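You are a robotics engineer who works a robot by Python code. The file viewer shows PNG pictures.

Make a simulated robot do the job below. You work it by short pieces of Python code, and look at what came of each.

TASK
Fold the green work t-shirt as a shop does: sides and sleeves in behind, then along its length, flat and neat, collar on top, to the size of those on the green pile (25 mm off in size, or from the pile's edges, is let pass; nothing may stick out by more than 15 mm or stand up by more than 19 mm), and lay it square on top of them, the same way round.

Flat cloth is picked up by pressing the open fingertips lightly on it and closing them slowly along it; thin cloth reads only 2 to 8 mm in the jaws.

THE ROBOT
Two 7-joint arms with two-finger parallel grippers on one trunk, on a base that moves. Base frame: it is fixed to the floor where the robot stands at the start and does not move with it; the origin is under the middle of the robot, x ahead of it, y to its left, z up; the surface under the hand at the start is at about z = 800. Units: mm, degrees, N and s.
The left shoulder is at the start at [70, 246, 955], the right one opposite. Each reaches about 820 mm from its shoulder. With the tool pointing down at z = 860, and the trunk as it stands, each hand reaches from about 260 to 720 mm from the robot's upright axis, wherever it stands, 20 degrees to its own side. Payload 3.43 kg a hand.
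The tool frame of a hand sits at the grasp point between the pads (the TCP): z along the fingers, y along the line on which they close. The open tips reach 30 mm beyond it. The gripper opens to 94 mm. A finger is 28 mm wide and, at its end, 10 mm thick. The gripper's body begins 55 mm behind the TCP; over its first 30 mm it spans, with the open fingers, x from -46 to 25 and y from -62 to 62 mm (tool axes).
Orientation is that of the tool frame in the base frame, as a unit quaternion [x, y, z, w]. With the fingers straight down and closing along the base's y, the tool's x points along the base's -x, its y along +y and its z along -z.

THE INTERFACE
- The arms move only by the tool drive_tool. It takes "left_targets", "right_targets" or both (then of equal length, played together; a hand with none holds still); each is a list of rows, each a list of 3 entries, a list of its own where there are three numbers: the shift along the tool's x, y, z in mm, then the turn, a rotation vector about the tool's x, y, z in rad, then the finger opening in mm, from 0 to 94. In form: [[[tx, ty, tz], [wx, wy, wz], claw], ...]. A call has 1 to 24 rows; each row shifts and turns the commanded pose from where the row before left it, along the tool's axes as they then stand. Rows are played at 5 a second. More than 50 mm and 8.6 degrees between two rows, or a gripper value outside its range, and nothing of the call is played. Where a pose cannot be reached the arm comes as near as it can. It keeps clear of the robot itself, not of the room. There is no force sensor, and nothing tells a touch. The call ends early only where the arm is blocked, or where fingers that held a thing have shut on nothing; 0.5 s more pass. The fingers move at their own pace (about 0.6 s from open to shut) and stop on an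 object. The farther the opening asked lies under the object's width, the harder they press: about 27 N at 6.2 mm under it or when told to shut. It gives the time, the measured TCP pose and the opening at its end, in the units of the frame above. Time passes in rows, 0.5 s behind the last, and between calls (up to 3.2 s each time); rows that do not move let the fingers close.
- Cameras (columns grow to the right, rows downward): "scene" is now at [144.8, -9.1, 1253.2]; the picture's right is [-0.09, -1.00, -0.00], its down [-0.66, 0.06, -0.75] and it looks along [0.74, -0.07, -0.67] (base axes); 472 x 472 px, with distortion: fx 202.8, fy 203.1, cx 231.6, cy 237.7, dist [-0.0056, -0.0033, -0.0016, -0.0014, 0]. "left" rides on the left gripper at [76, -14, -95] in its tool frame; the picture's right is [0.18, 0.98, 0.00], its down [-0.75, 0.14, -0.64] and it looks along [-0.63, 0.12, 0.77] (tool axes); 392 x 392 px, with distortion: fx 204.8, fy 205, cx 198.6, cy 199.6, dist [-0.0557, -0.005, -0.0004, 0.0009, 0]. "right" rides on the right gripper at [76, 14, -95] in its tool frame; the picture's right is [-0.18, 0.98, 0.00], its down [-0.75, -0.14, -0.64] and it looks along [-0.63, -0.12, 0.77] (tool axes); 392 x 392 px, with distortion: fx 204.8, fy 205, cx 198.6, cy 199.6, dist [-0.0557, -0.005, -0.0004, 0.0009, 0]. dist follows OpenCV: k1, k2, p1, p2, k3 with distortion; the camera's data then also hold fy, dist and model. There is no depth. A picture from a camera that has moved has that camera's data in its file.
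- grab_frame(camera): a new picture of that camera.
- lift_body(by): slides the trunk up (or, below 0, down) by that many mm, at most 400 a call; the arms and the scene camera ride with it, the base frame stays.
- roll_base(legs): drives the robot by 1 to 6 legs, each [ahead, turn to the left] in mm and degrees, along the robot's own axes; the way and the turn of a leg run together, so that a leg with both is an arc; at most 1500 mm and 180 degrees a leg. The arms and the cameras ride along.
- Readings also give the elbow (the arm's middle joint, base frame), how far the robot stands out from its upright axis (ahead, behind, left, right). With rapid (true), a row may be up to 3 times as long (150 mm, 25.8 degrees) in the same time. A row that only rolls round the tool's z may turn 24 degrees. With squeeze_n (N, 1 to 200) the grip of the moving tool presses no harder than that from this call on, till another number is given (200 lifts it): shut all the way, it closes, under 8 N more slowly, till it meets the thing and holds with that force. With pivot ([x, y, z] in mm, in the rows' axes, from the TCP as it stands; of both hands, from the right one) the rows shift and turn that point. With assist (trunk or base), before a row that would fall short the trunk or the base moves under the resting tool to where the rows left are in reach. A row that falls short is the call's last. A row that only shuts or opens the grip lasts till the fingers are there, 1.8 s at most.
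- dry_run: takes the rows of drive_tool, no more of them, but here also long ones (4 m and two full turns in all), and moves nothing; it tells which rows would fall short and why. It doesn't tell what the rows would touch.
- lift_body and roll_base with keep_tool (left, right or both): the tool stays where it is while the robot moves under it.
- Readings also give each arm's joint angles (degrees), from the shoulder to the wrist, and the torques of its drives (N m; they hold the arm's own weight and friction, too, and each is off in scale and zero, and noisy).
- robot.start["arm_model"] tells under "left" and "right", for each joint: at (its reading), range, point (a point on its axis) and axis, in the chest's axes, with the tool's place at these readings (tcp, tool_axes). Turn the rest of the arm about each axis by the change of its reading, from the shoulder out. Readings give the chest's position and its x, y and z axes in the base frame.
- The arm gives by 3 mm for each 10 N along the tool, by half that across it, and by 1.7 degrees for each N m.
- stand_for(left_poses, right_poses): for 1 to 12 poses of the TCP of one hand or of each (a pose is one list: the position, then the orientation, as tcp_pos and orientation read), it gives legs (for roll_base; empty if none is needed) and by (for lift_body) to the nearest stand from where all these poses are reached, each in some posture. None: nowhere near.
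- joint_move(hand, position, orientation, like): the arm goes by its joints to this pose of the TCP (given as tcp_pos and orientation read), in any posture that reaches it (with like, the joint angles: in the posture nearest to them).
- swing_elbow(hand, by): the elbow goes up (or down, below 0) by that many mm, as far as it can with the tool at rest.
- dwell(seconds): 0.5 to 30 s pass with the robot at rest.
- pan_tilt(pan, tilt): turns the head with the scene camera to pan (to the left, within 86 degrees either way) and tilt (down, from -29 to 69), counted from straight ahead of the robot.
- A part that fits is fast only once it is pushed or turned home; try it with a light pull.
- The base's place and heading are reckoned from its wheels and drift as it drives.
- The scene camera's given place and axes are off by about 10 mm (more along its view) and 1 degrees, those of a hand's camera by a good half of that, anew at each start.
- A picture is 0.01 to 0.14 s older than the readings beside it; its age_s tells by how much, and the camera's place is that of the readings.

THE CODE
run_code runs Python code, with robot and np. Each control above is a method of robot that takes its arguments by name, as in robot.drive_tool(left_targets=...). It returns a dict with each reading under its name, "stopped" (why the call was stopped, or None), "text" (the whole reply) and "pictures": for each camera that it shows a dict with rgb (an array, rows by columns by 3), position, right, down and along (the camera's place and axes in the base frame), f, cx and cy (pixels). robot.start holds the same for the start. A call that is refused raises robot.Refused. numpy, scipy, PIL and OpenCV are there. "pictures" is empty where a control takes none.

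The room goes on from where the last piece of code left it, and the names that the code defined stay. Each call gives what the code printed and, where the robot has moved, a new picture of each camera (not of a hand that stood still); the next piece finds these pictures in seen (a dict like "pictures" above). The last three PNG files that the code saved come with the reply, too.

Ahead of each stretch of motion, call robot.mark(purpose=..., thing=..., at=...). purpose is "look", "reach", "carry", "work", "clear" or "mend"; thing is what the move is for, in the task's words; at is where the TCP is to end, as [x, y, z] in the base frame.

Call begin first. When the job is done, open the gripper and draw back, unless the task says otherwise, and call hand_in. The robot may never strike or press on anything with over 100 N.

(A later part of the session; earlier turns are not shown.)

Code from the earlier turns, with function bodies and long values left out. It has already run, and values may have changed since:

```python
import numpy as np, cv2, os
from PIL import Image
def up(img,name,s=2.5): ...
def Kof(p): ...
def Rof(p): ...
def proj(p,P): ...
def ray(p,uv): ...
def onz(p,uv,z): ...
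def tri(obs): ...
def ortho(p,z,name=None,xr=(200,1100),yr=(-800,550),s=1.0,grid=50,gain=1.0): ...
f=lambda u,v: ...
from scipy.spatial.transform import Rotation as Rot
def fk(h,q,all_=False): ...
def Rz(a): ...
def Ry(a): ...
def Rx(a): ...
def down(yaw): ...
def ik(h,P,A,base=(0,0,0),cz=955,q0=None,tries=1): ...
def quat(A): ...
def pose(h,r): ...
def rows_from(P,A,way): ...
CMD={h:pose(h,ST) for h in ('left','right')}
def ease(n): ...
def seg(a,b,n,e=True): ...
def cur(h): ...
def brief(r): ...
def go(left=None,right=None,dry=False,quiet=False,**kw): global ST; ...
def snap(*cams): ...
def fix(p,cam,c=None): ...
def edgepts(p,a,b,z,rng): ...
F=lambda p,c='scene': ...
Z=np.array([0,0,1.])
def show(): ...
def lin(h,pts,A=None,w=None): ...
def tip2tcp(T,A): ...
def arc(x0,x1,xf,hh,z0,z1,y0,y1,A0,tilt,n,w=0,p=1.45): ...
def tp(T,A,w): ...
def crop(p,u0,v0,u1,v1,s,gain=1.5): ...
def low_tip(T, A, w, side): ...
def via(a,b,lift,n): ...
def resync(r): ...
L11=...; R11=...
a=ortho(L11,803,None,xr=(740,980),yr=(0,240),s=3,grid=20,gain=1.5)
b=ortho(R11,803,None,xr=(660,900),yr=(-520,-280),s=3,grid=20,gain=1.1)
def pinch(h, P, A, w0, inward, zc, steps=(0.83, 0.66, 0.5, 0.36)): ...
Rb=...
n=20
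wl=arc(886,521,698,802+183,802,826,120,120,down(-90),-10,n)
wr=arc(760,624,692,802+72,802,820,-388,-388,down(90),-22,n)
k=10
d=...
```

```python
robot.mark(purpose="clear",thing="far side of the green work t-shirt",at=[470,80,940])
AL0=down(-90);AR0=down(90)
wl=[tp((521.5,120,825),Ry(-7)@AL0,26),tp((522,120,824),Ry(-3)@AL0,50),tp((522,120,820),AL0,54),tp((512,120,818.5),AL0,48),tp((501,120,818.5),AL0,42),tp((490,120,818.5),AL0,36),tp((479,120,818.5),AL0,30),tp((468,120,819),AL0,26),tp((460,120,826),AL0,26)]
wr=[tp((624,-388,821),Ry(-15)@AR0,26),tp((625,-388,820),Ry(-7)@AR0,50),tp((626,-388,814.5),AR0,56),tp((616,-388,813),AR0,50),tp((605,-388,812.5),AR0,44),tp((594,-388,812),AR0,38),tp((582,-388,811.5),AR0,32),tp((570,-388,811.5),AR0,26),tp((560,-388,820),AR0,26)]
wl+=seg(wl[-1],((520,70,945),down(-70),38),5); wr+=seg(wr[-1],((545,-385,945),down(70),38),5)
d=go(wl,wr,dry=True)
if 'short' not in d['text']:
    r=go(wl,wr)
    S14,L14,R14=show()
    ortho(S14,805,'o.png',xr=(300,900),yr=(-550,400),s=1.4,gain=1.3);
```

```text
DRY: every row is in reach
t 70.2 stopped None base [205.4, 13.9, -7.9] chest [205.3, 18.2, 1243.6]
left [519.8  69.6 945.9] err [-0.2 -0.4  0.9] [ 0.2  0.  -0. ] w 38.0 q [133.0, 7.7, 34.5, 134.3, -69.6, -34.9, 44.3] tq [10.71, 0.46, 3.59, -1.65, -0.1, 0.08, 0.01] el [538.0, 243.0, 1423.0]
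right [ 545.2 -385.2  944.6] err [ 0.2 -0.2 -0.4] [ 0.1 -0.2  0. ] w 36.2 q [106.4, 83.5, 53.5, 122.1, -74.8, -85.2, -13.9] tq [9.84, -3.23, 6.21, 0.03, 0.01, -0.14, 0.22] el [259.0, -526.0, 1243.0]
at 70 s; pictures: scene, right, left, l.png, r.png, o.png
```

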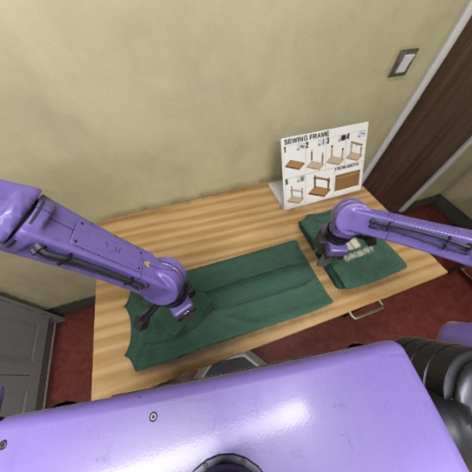

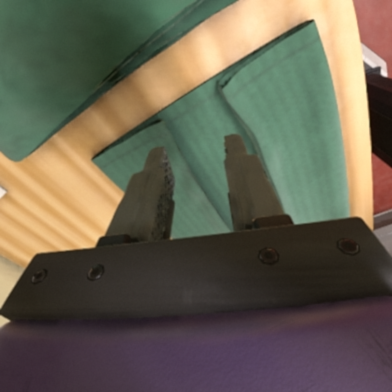

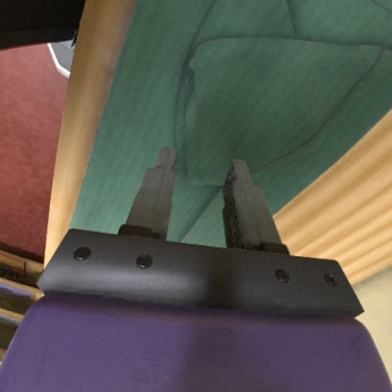

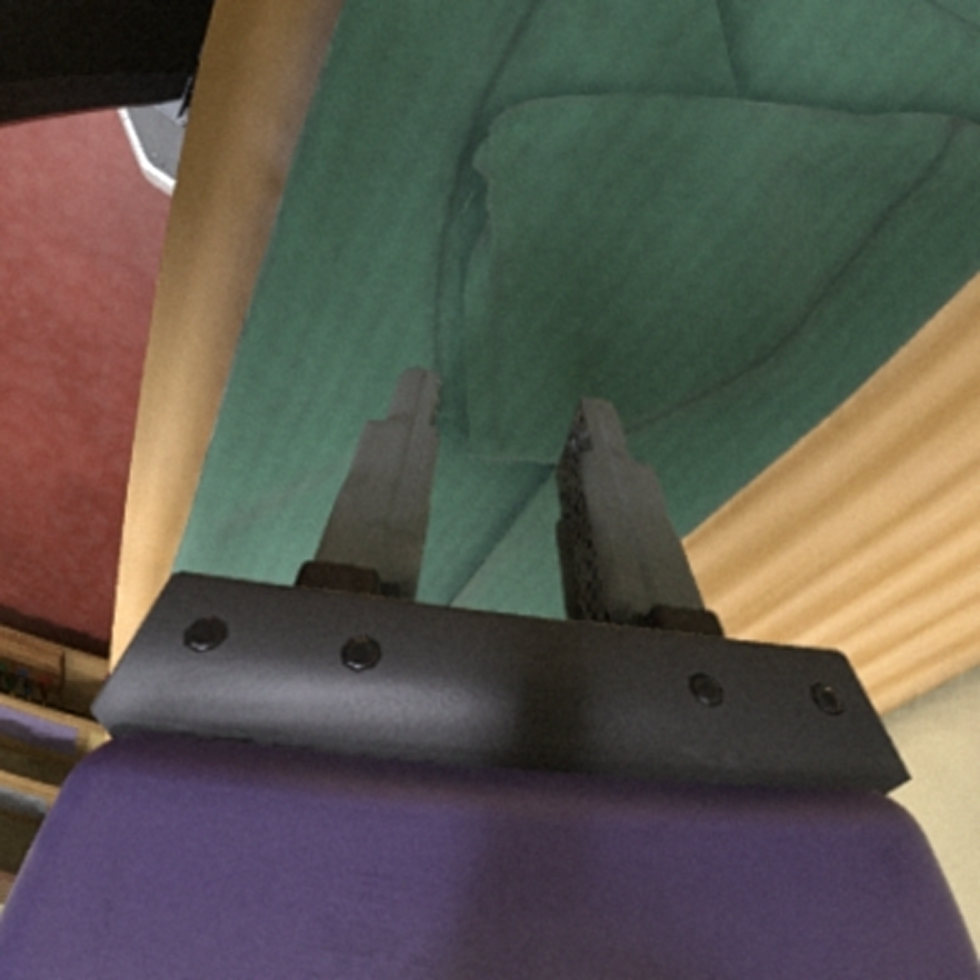

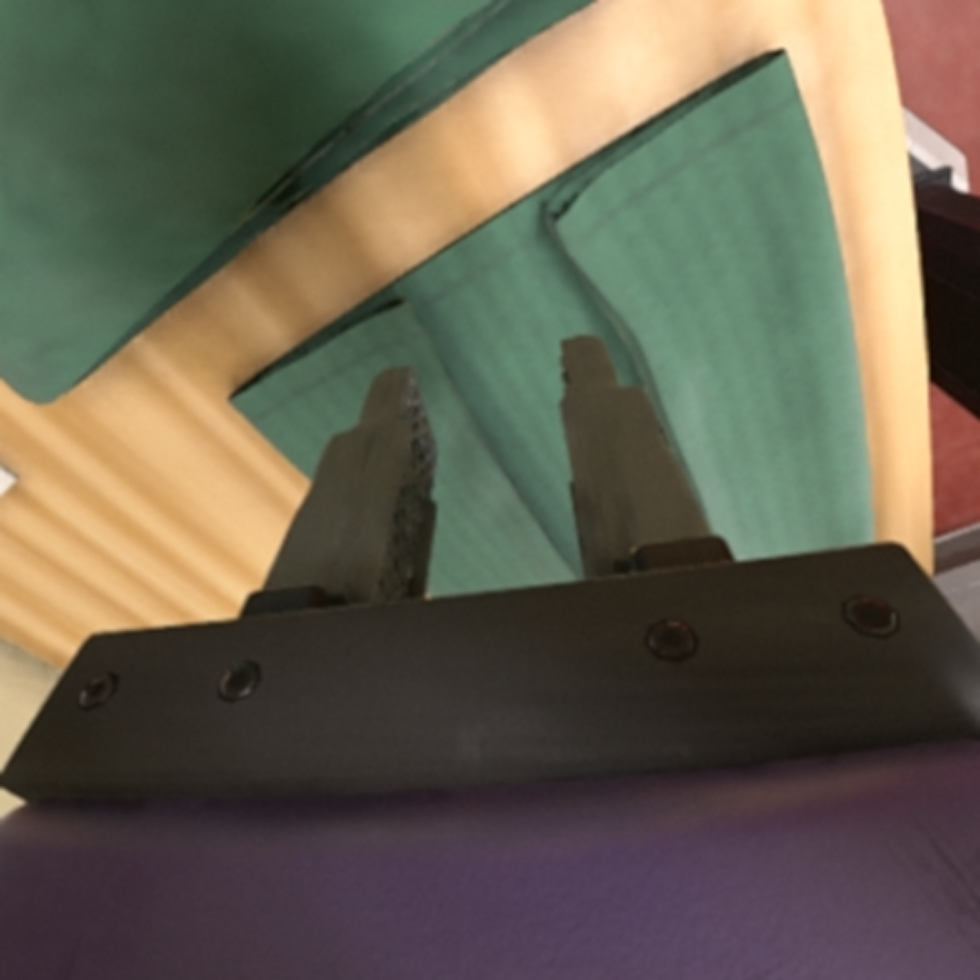

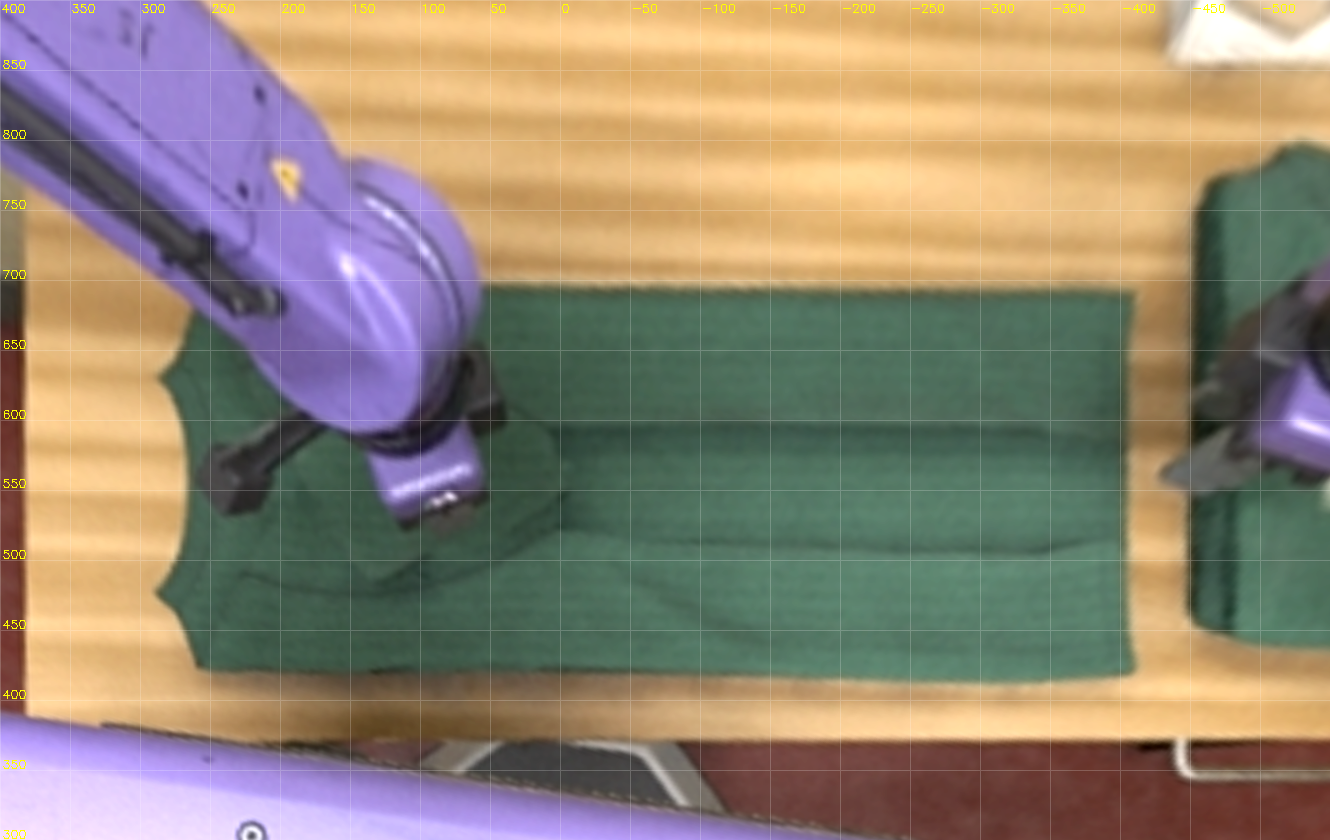

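```python
robot.mark(purpose="reach",thing="hem corners of the green work t-shirt",at=[666,-376,900])
r=robot.roll_base(legs=[[-55,0],[0,-44]],keep_tool="right"); ST=r; resync(r); brief(r)
if r['stopped']: print(r['text'])
n=16
wl=seg(cur('left'),((666,-374,895),down(0),46),n); wr=seg(cur('right'),((446,-376,895),down(0),46),n)
print(np.degrees(np.abs([x[1] for x in rows_from(*CMD['left'],wl)]).max()))
d=go(wl,wr,dry=True)
S15=F(snap('scene')[0]); ortho(S15,805,'o.png',xr=(300,900),yr=(-850,400),s=1.1,gain=1.3);
```

```text
t 78.6 stopped None base [150.3, 26.5, -52.2] chest [150.7, 26.0, 1246.1]
left [ 412.7 -156.1  945.2] err [0. 0. 0.] [0. 0. 0.] w 38.0 q [132.3, 7.9, 34.2, 134.1, -70.6, -34.5, 44.5] tq [10.1, 0.48, 3.23, -1.05, -0.15, 0.06, -0.07] el [548.0, -46.0, 1422.0]
right [ 545.1 -385.2  944.1] err [0. 0. 0.] [0. 0. 0.] w 36.2 q [85.5, -6.3, 73.8, 48.0, -56.1, -90.1, -41.3] tq [19.92, -0.13, 4.69, -1.91, -0.04, -0.04, 0.2] el [221.0, -367.0, 1215.0]
9.072786685896585
DRY: every row is in reach
at 79 s; pictures: scene, left, o.png
```

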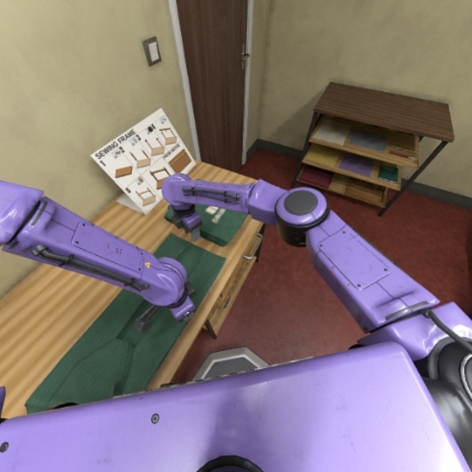

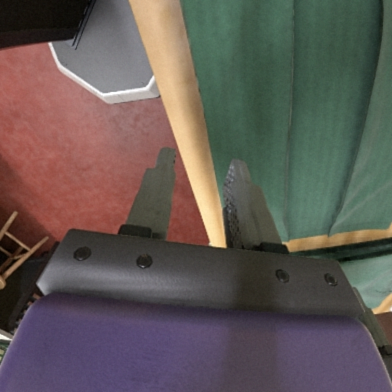

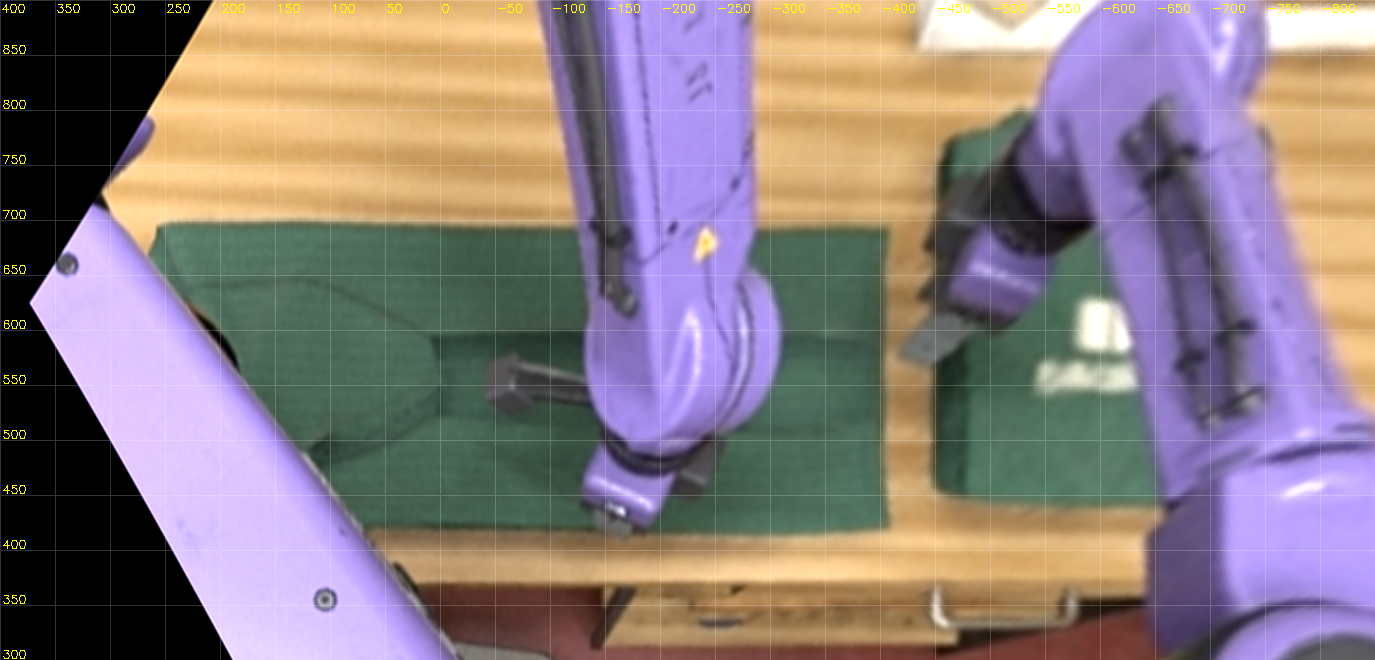

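```python
n=18
wl=seg(cur('left'),((666,-374,890),down(0),46),n); wr=seg(cur('right'),((446,-376,890),down(0),46),n)
r=go(wl,wr)
S16,L16,R16=show()
a=ortho(L16,807,None,xr=(560,760),yr=(-480,-280),s=3.5,grid=20,gain=1.4)
b=ortho(R16,807,None,xr=(360,560),yr=(-480,-280),s=3.5,grid=20,gain=1.2)
Image.fromarray(np.hstack([a,b])).save('o.png')
```

```text
t 82.8 stopped None base [150.3, 26.5, -52.2] chest [150.6, 25.9, 1245.3]
left [ 666.3 -373.3  890.1] err [0.3 0.7 0.1] [-0.1  0.1  0.1] w 47.0 q [98.0, 2.8, 24.7, 49.7, -14.4, -62.5, 89.8] tq [17.97, -1.3, 2.1, -6.42, -0.04, -0.04, -0.13] el [568.0, -106.0, 1259.0]
right [ 446.  -375.9  889.8] err [ 0.   0.1 -0.2] [-0.3 -0.2  0.1] w 45.2 q [94.2, 9.3, 56.5, 81.0, -61.0, -68.5, 34.3] tq [18.18, 0.22, 5.89, -2.35, 0.04, -0.13, 0.22] el [160.0, -423.0, 1250.0]
at 83 s; pictures: scene, right, left, l.png, r.png, o.png
```

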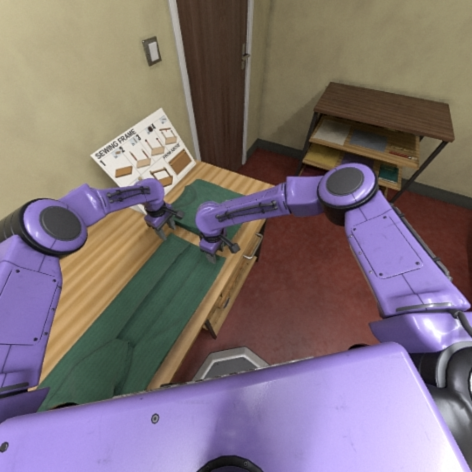

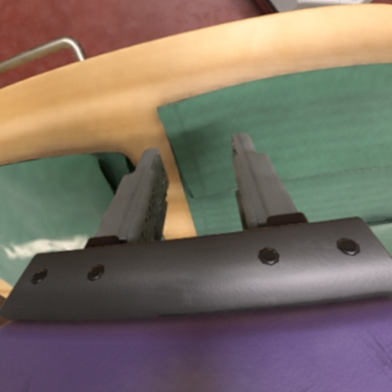

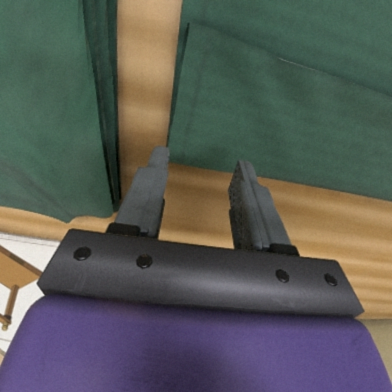

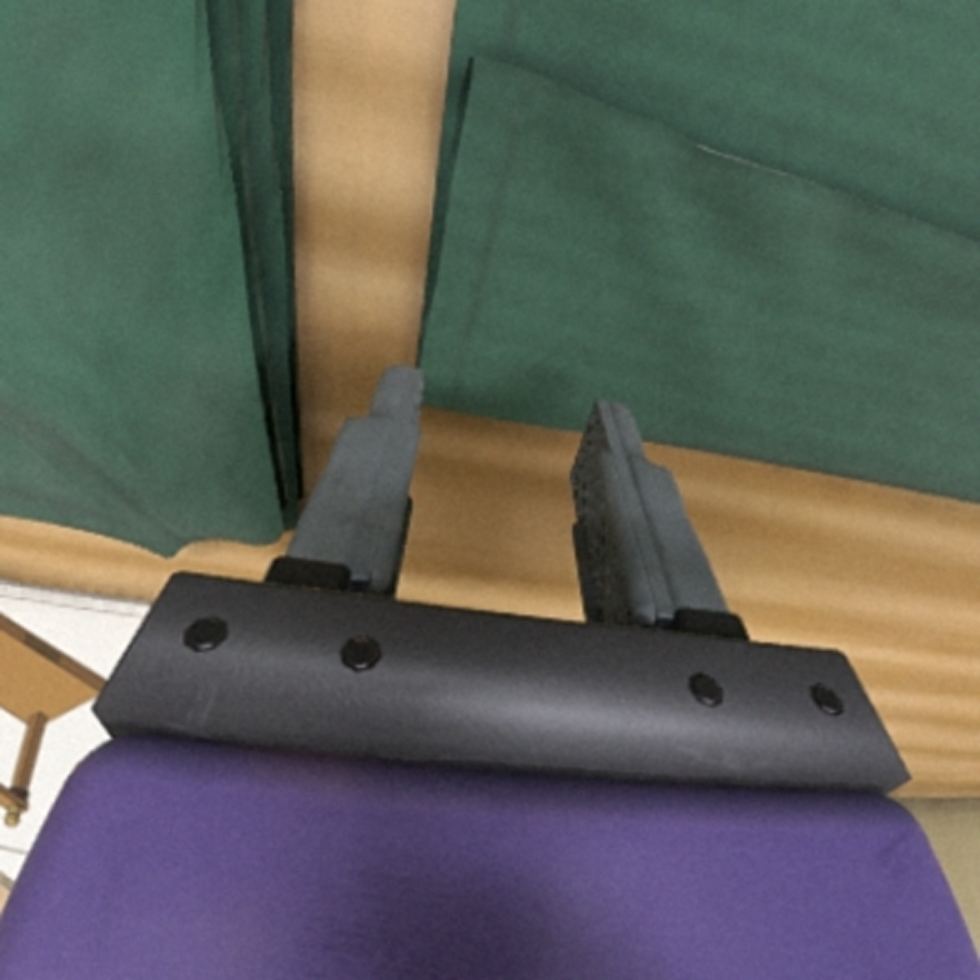

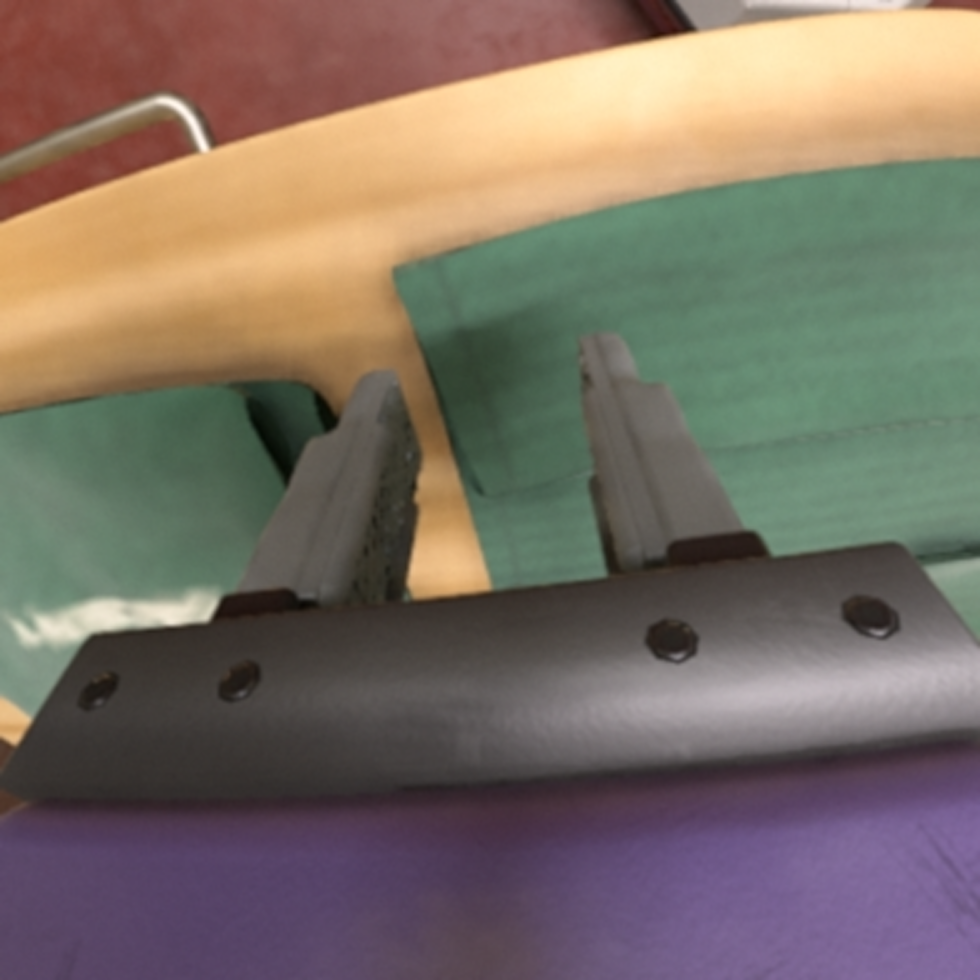

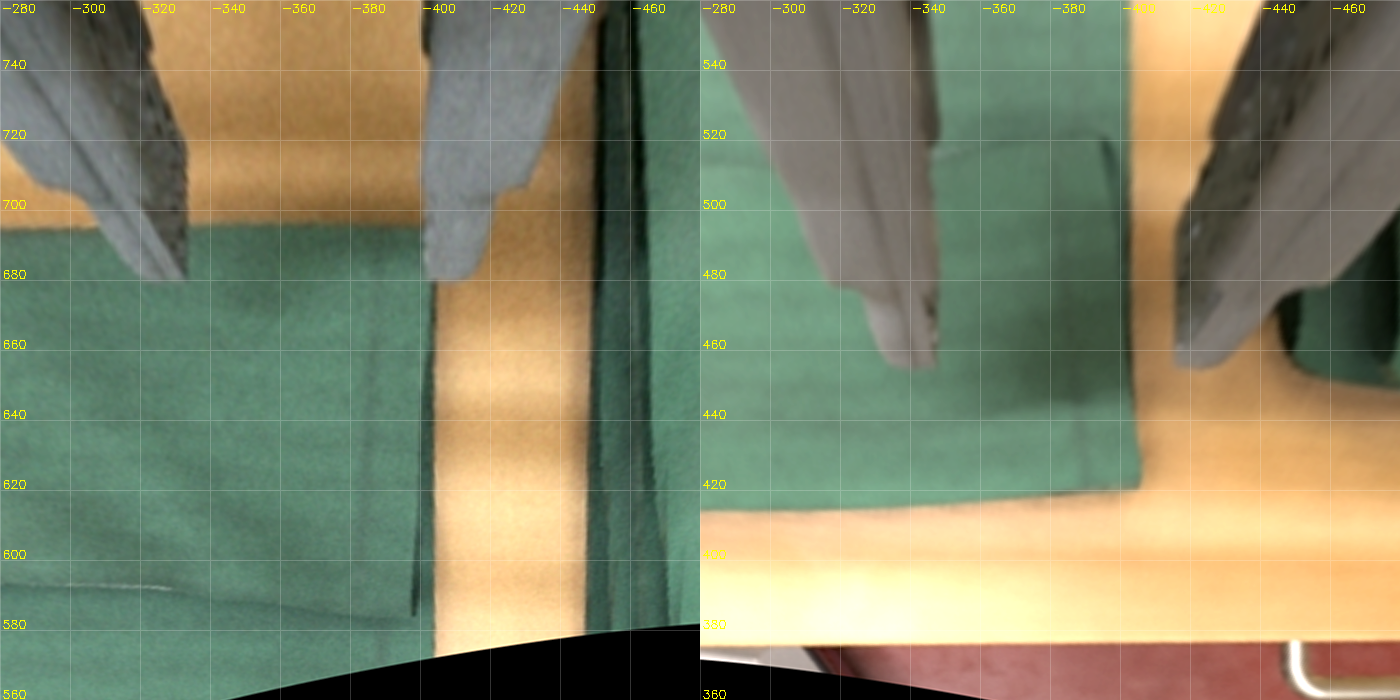

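```python
robot.mark(purpose="reach",thing="hem corners of the green work t-shirt",at=[669,-374,833])
wl=seg(cur('left'),((669,-374,840),down(0),46),4)+[(np.array([669,-374,832.5]),down(0),46)]
wr=seg(cur('right'),((447,-374,840),down(0),46),4)+[(np.array([447,-374,832.5]),down(0),46)]
r=go(wl,wr)
zl,zr=r['left_tcp_pos'][2],r['right_tcp_pos'][2]
if min(zl,zr)-832.5>1.0:
    robot.mark(purpose="work",thing="pinch the hem corners of the green work t-shirt",at=[669,-353,833])
    r=go(pinch('left',(669,-374),down(0),46,(0,1,0),zl-2.0),pinch('right',(447,-374),down(0),46,(0,1,0),zr-2.0))
S17,L17,R17=show()
```

```text
t 84.5 stopped None base [150.3, 26.5, -52.2] chest [149.6, 26.9, 1246.4]
left [ 669.6 -373.   835.2] err [0.6 1.  2.7] [-0.2  0.   0. ] w 45.0 q [86.3, 0.1, 23.9, 36.1, -12.8, -63.0, 86.1] tq [16.58, -1.13, 1.02, -4.49, -0.14, 0.19, -0.02] el [555.0, -112.0, 1201.0]
right [ 446.8 -373.7  835.1] err [-0.2  0.3  2.6] [-0.5 -0.2  0.1] w 45.5 q [86.8, 6.1, 54.8, 73.8, -65.4, -64.4, 31.9] tq [16.16, 0.14, 4.0, -1.64, -0.07, -0.03, 0.25] el [172.0, -413.0, 1213.0]
t 86.5 stopped None base [150.4, 26.5, -52.2] chest [149.9, 25.8, 1243.7]
left [ 669.1 -354.8  835. ] err [ 0.1 -1.8  1.8] [-0.2  0.2 -0.1] w 3.2 q [92.0, 2.9, 22.2, 47.6, -14.8, -56.7, 85.9] tq [15.72, -0.45, 0.42, -3.85, -0.2, -0.39, -0.03] el [568.9, -105.0, 1226.0]
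right [ 446.9 -354.   834.8] err [-0.1 -1.   1.7] [-0.2 -0.1  0.1] w 2.5 q [87.3, 5.3, 55.0, 76.5, -66.5, -64.6, 35.7] tq [15.22, -0.74, 5.09, -1.42, 0.34, -0.03, 0.24] el [175.0, -411.0, 1213.0]
at 88 s; pictures: scene, right, left, s.png, l.png, r.png
```

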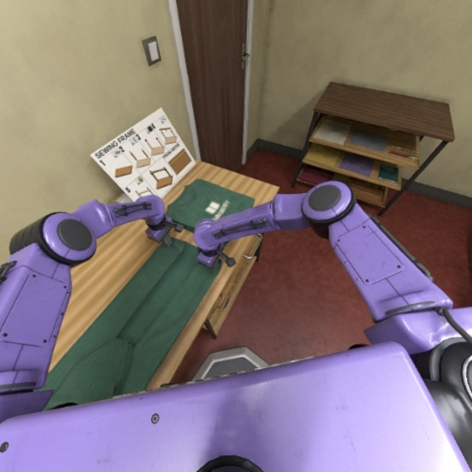

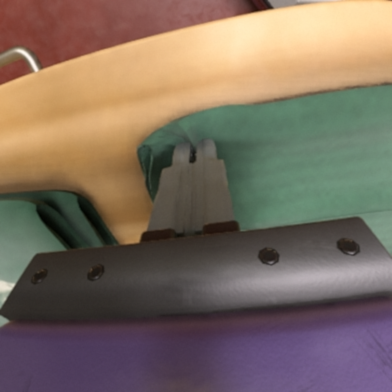

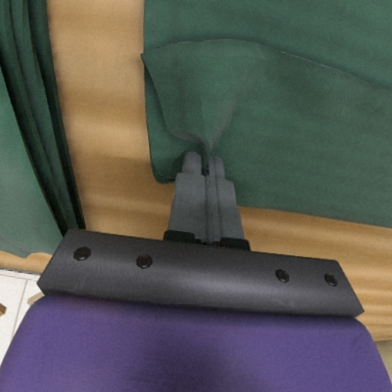

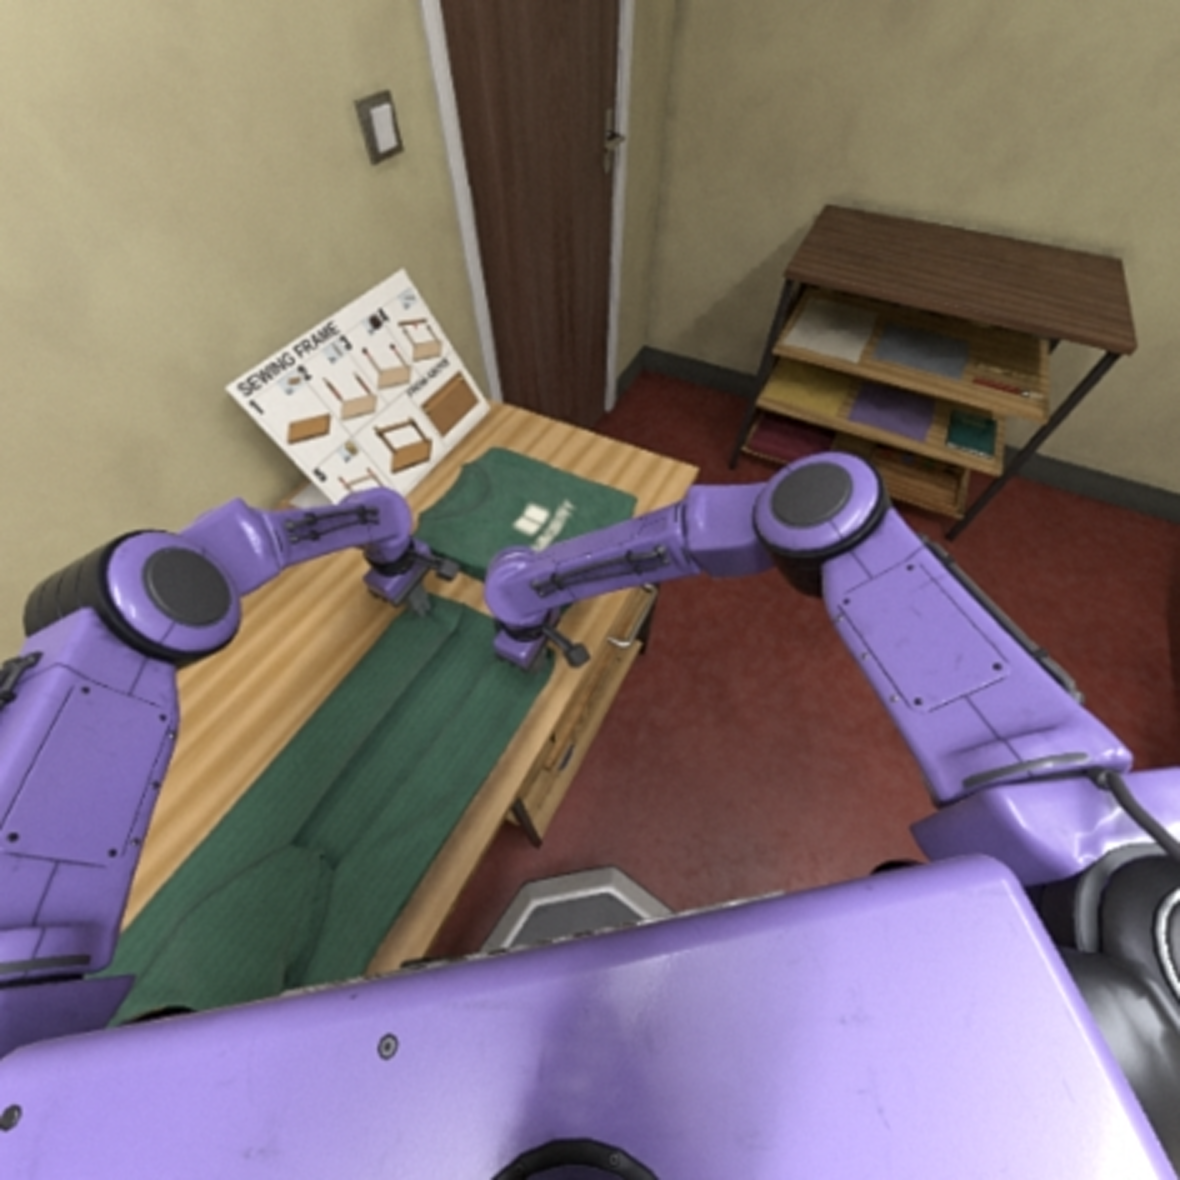

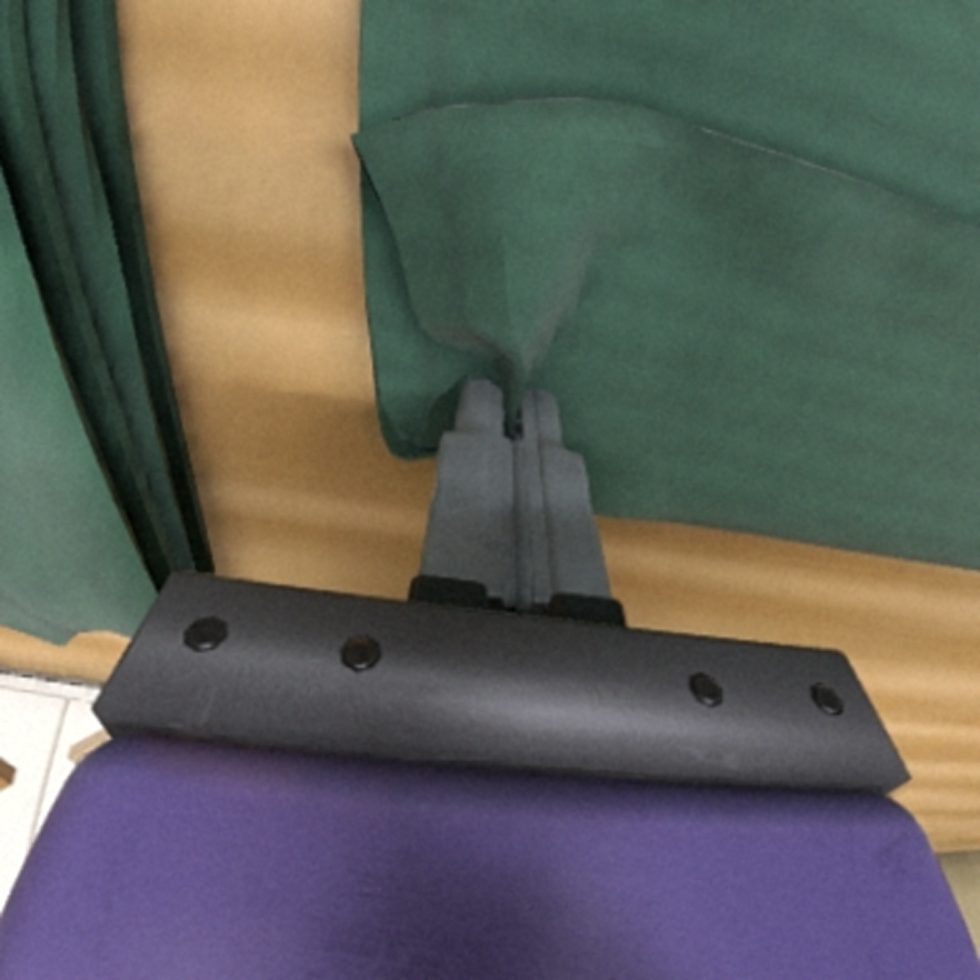

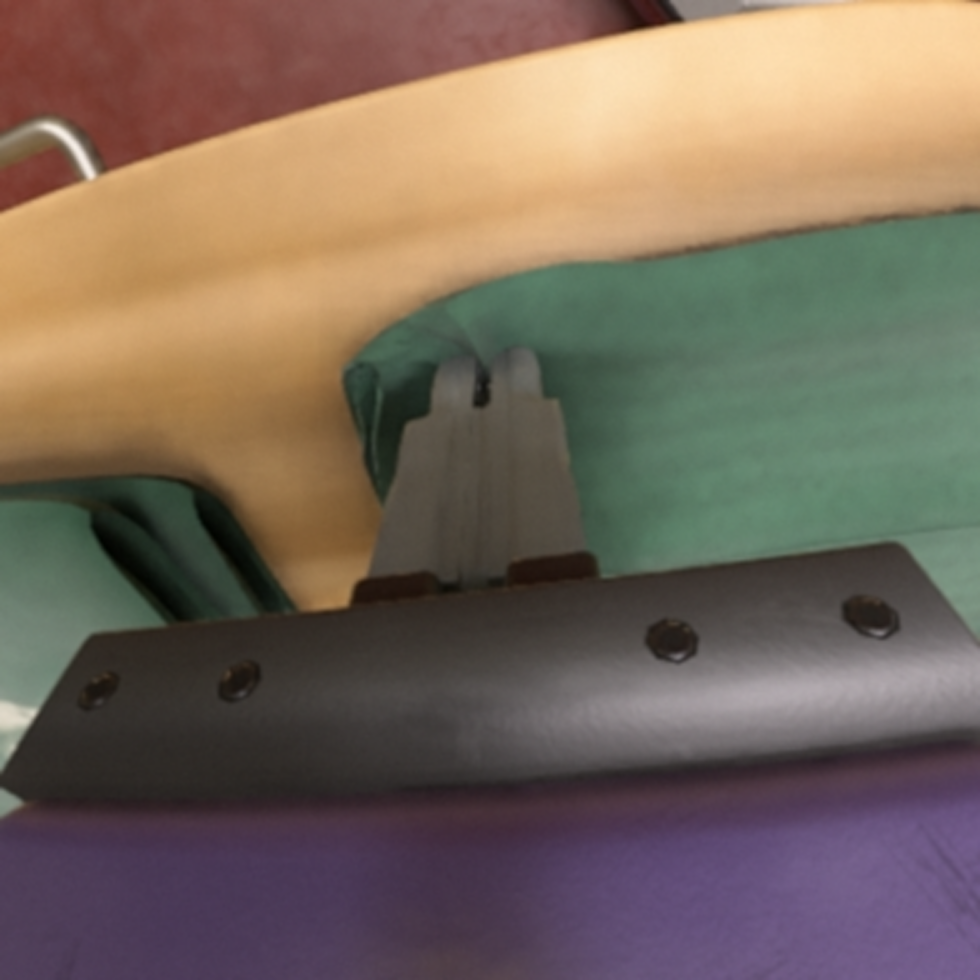

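```python
a=ortho(L17,804,None,xr=(560,760),yr=(-480,-280),s=3.5,grid=20,gain=1.5)
b=ortho(R17,804,None,xr=(360,560),yr=(-480,-280),s=3.5,grid=20,gain=1.3)
Image.fromarray(np.hstack([a,b])).save('o.png')
Image.fromarray(crop(R17,120,90,260,220,7,1.6)).save('r.png')
Image.fromarray(crop(F(Rb,'right'),130,100,270,220,7,1.6)).save('l.png')
```

```text
at 88 s; pictures: o.png, r.png, l.png
```

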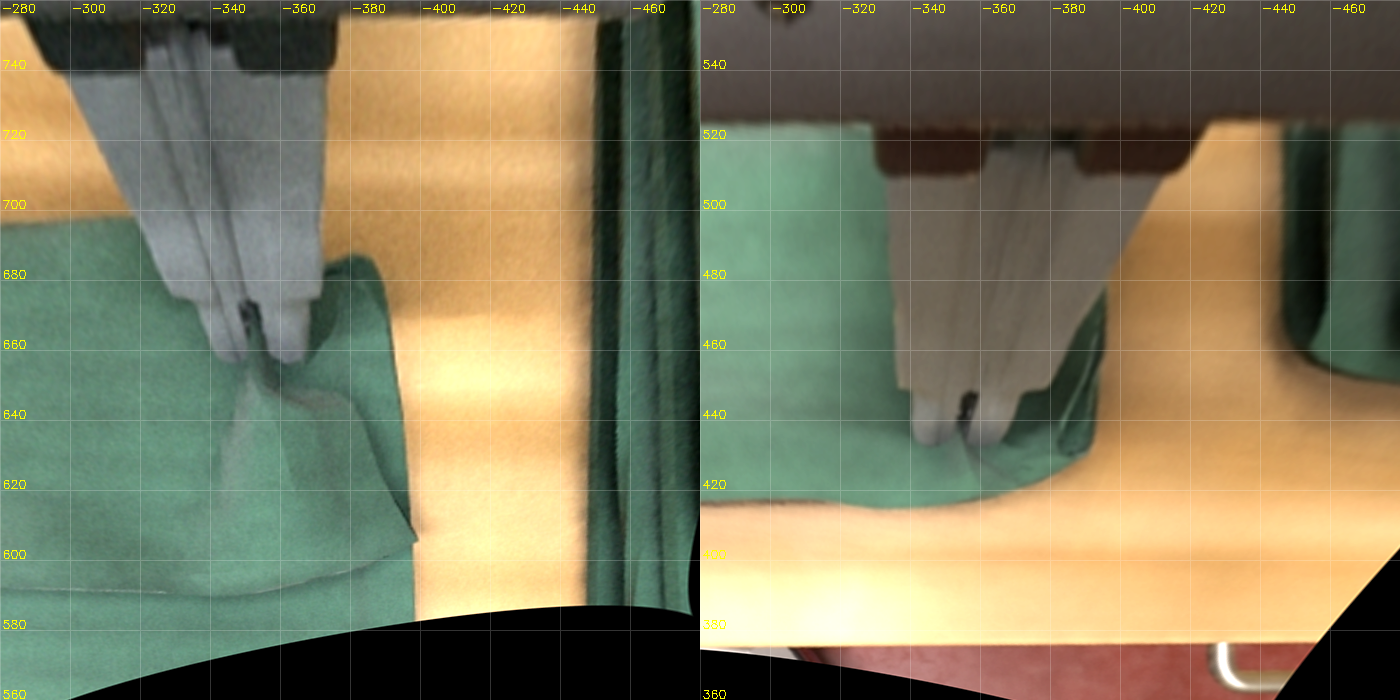

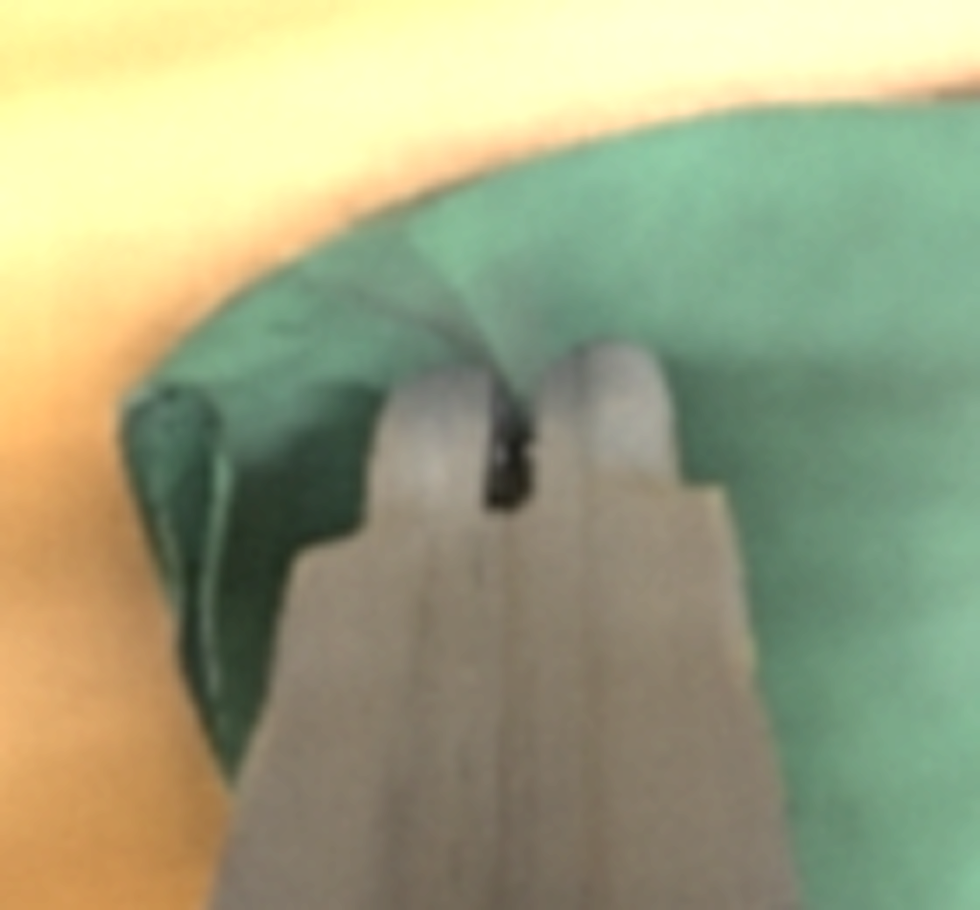

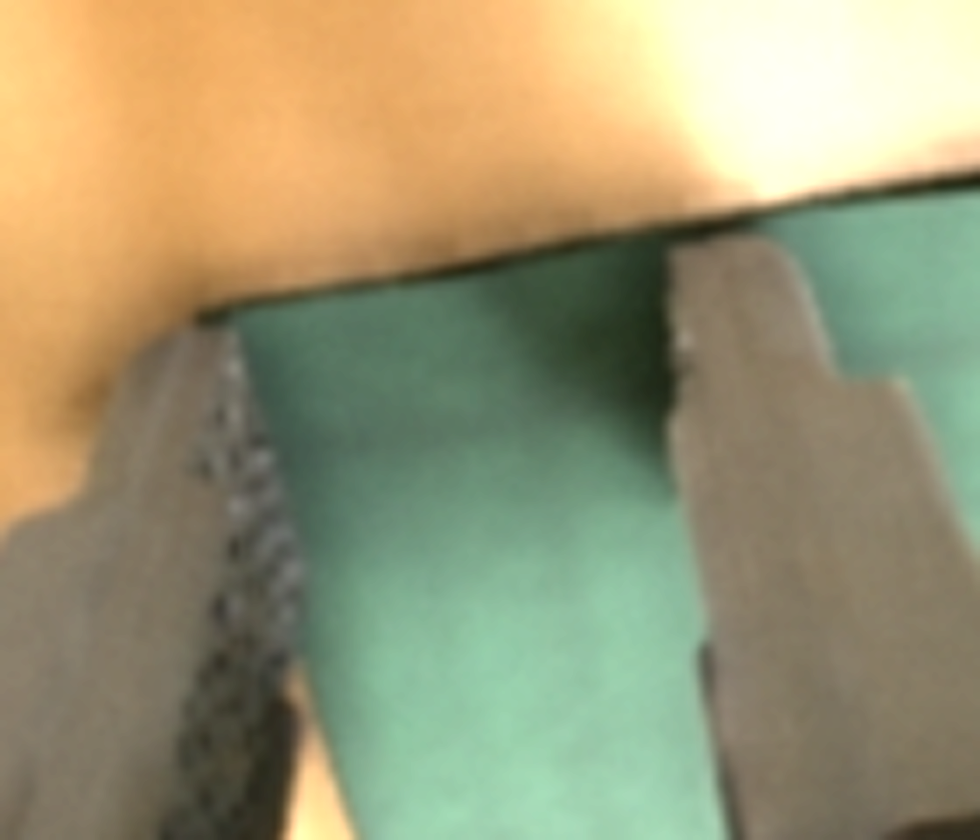

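```python
ZT=799.9
def edge_pose(Pi,inward,yaw,g,stack,press,zt=ZT,cap=15,w=None,amin=0):
    # inner pad's tip over Pi, outer fingertip on the table, gap g
    inward=np.array(inward,float); a=max(amin,min(np.degrees(np.arcsin(min(1,stack/(g+7)))),cap)); ar=np.radians(a)
    ax=np.cross([0,0,-1.],inward); A=Rot.from_rotvec(ax*ar).as_matrix()@down(yaw)
    nvec=inward*np.cos(ar)+Z*np.sin(ar)
    O=np.array([Pi[0],Pi[1],0])-inward*g*np.cos(ar)+Z*(zt+7*np.sin(ar)-press)
    return (O+nvec*g/2-30*A[:,2],A,g if w is None else w)
robot.mark(purpose="mend",thing="grip on the hem corners of the green work t-shirt",at=[669,-384,831])
def reopen(x):
    out=[(np.array([x,-351-g/2,834.0]),down(0),g) for g in (14,24,34,44,54)]
    out.append(edge_pose((x,-351),(0,1,0),0,63,6.0,-1.0)); out.append(edge_pose((x,-351),(0,1,0),0,63,6.0,2.0))
    return out
wl,wr=reopen(669),reopen(447)
print(wl[-1][0],Rot.from_matrix(wl[-1][1]@down(0).T).as_rotvec())
d=go(wl,wr,dry=True)
if 'short' not in d['text']:
    r=go(wl,wr)
    S18,L18,R18=show()
```

```text
[ 669.         -384.95550096  831.08959276] [0.08581959 0.         0.        ]
DRY: every row is in reach
t 89.7 stopped None base [150.4, 26.5, -52.2] chest [150.2, 27.0, 1246.9]
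left [ 668.9 -379.7  832.9] err [-0.1  5.3  1.8] [-1.9  0.   0. ] w 62.8 q [76.2, -4.9, 26.5, 15.4, -10.2, -77.4, 87.5] tq [17.33, -1.47, -0.12, -5.44, -0.14, -0.06, -0.1] el [525.0, -116.0, 1153.0]
right [ 446.6 -384.9  833.1] err [-0.4  0.1  2. ] [-0.4 -0.2  0.1] w 63.5 q [84.0, 8.2, 58.0, 69.6, -60.4, -66.1, 24.2] tq [16.22, -0.87, 3.88, -1.32, 0.07, 0.01, 0.33] el [163.0, -417.0, 1201.0]
at 92 s; pictures: scene, right, left, s.png, l.png, r.png
```

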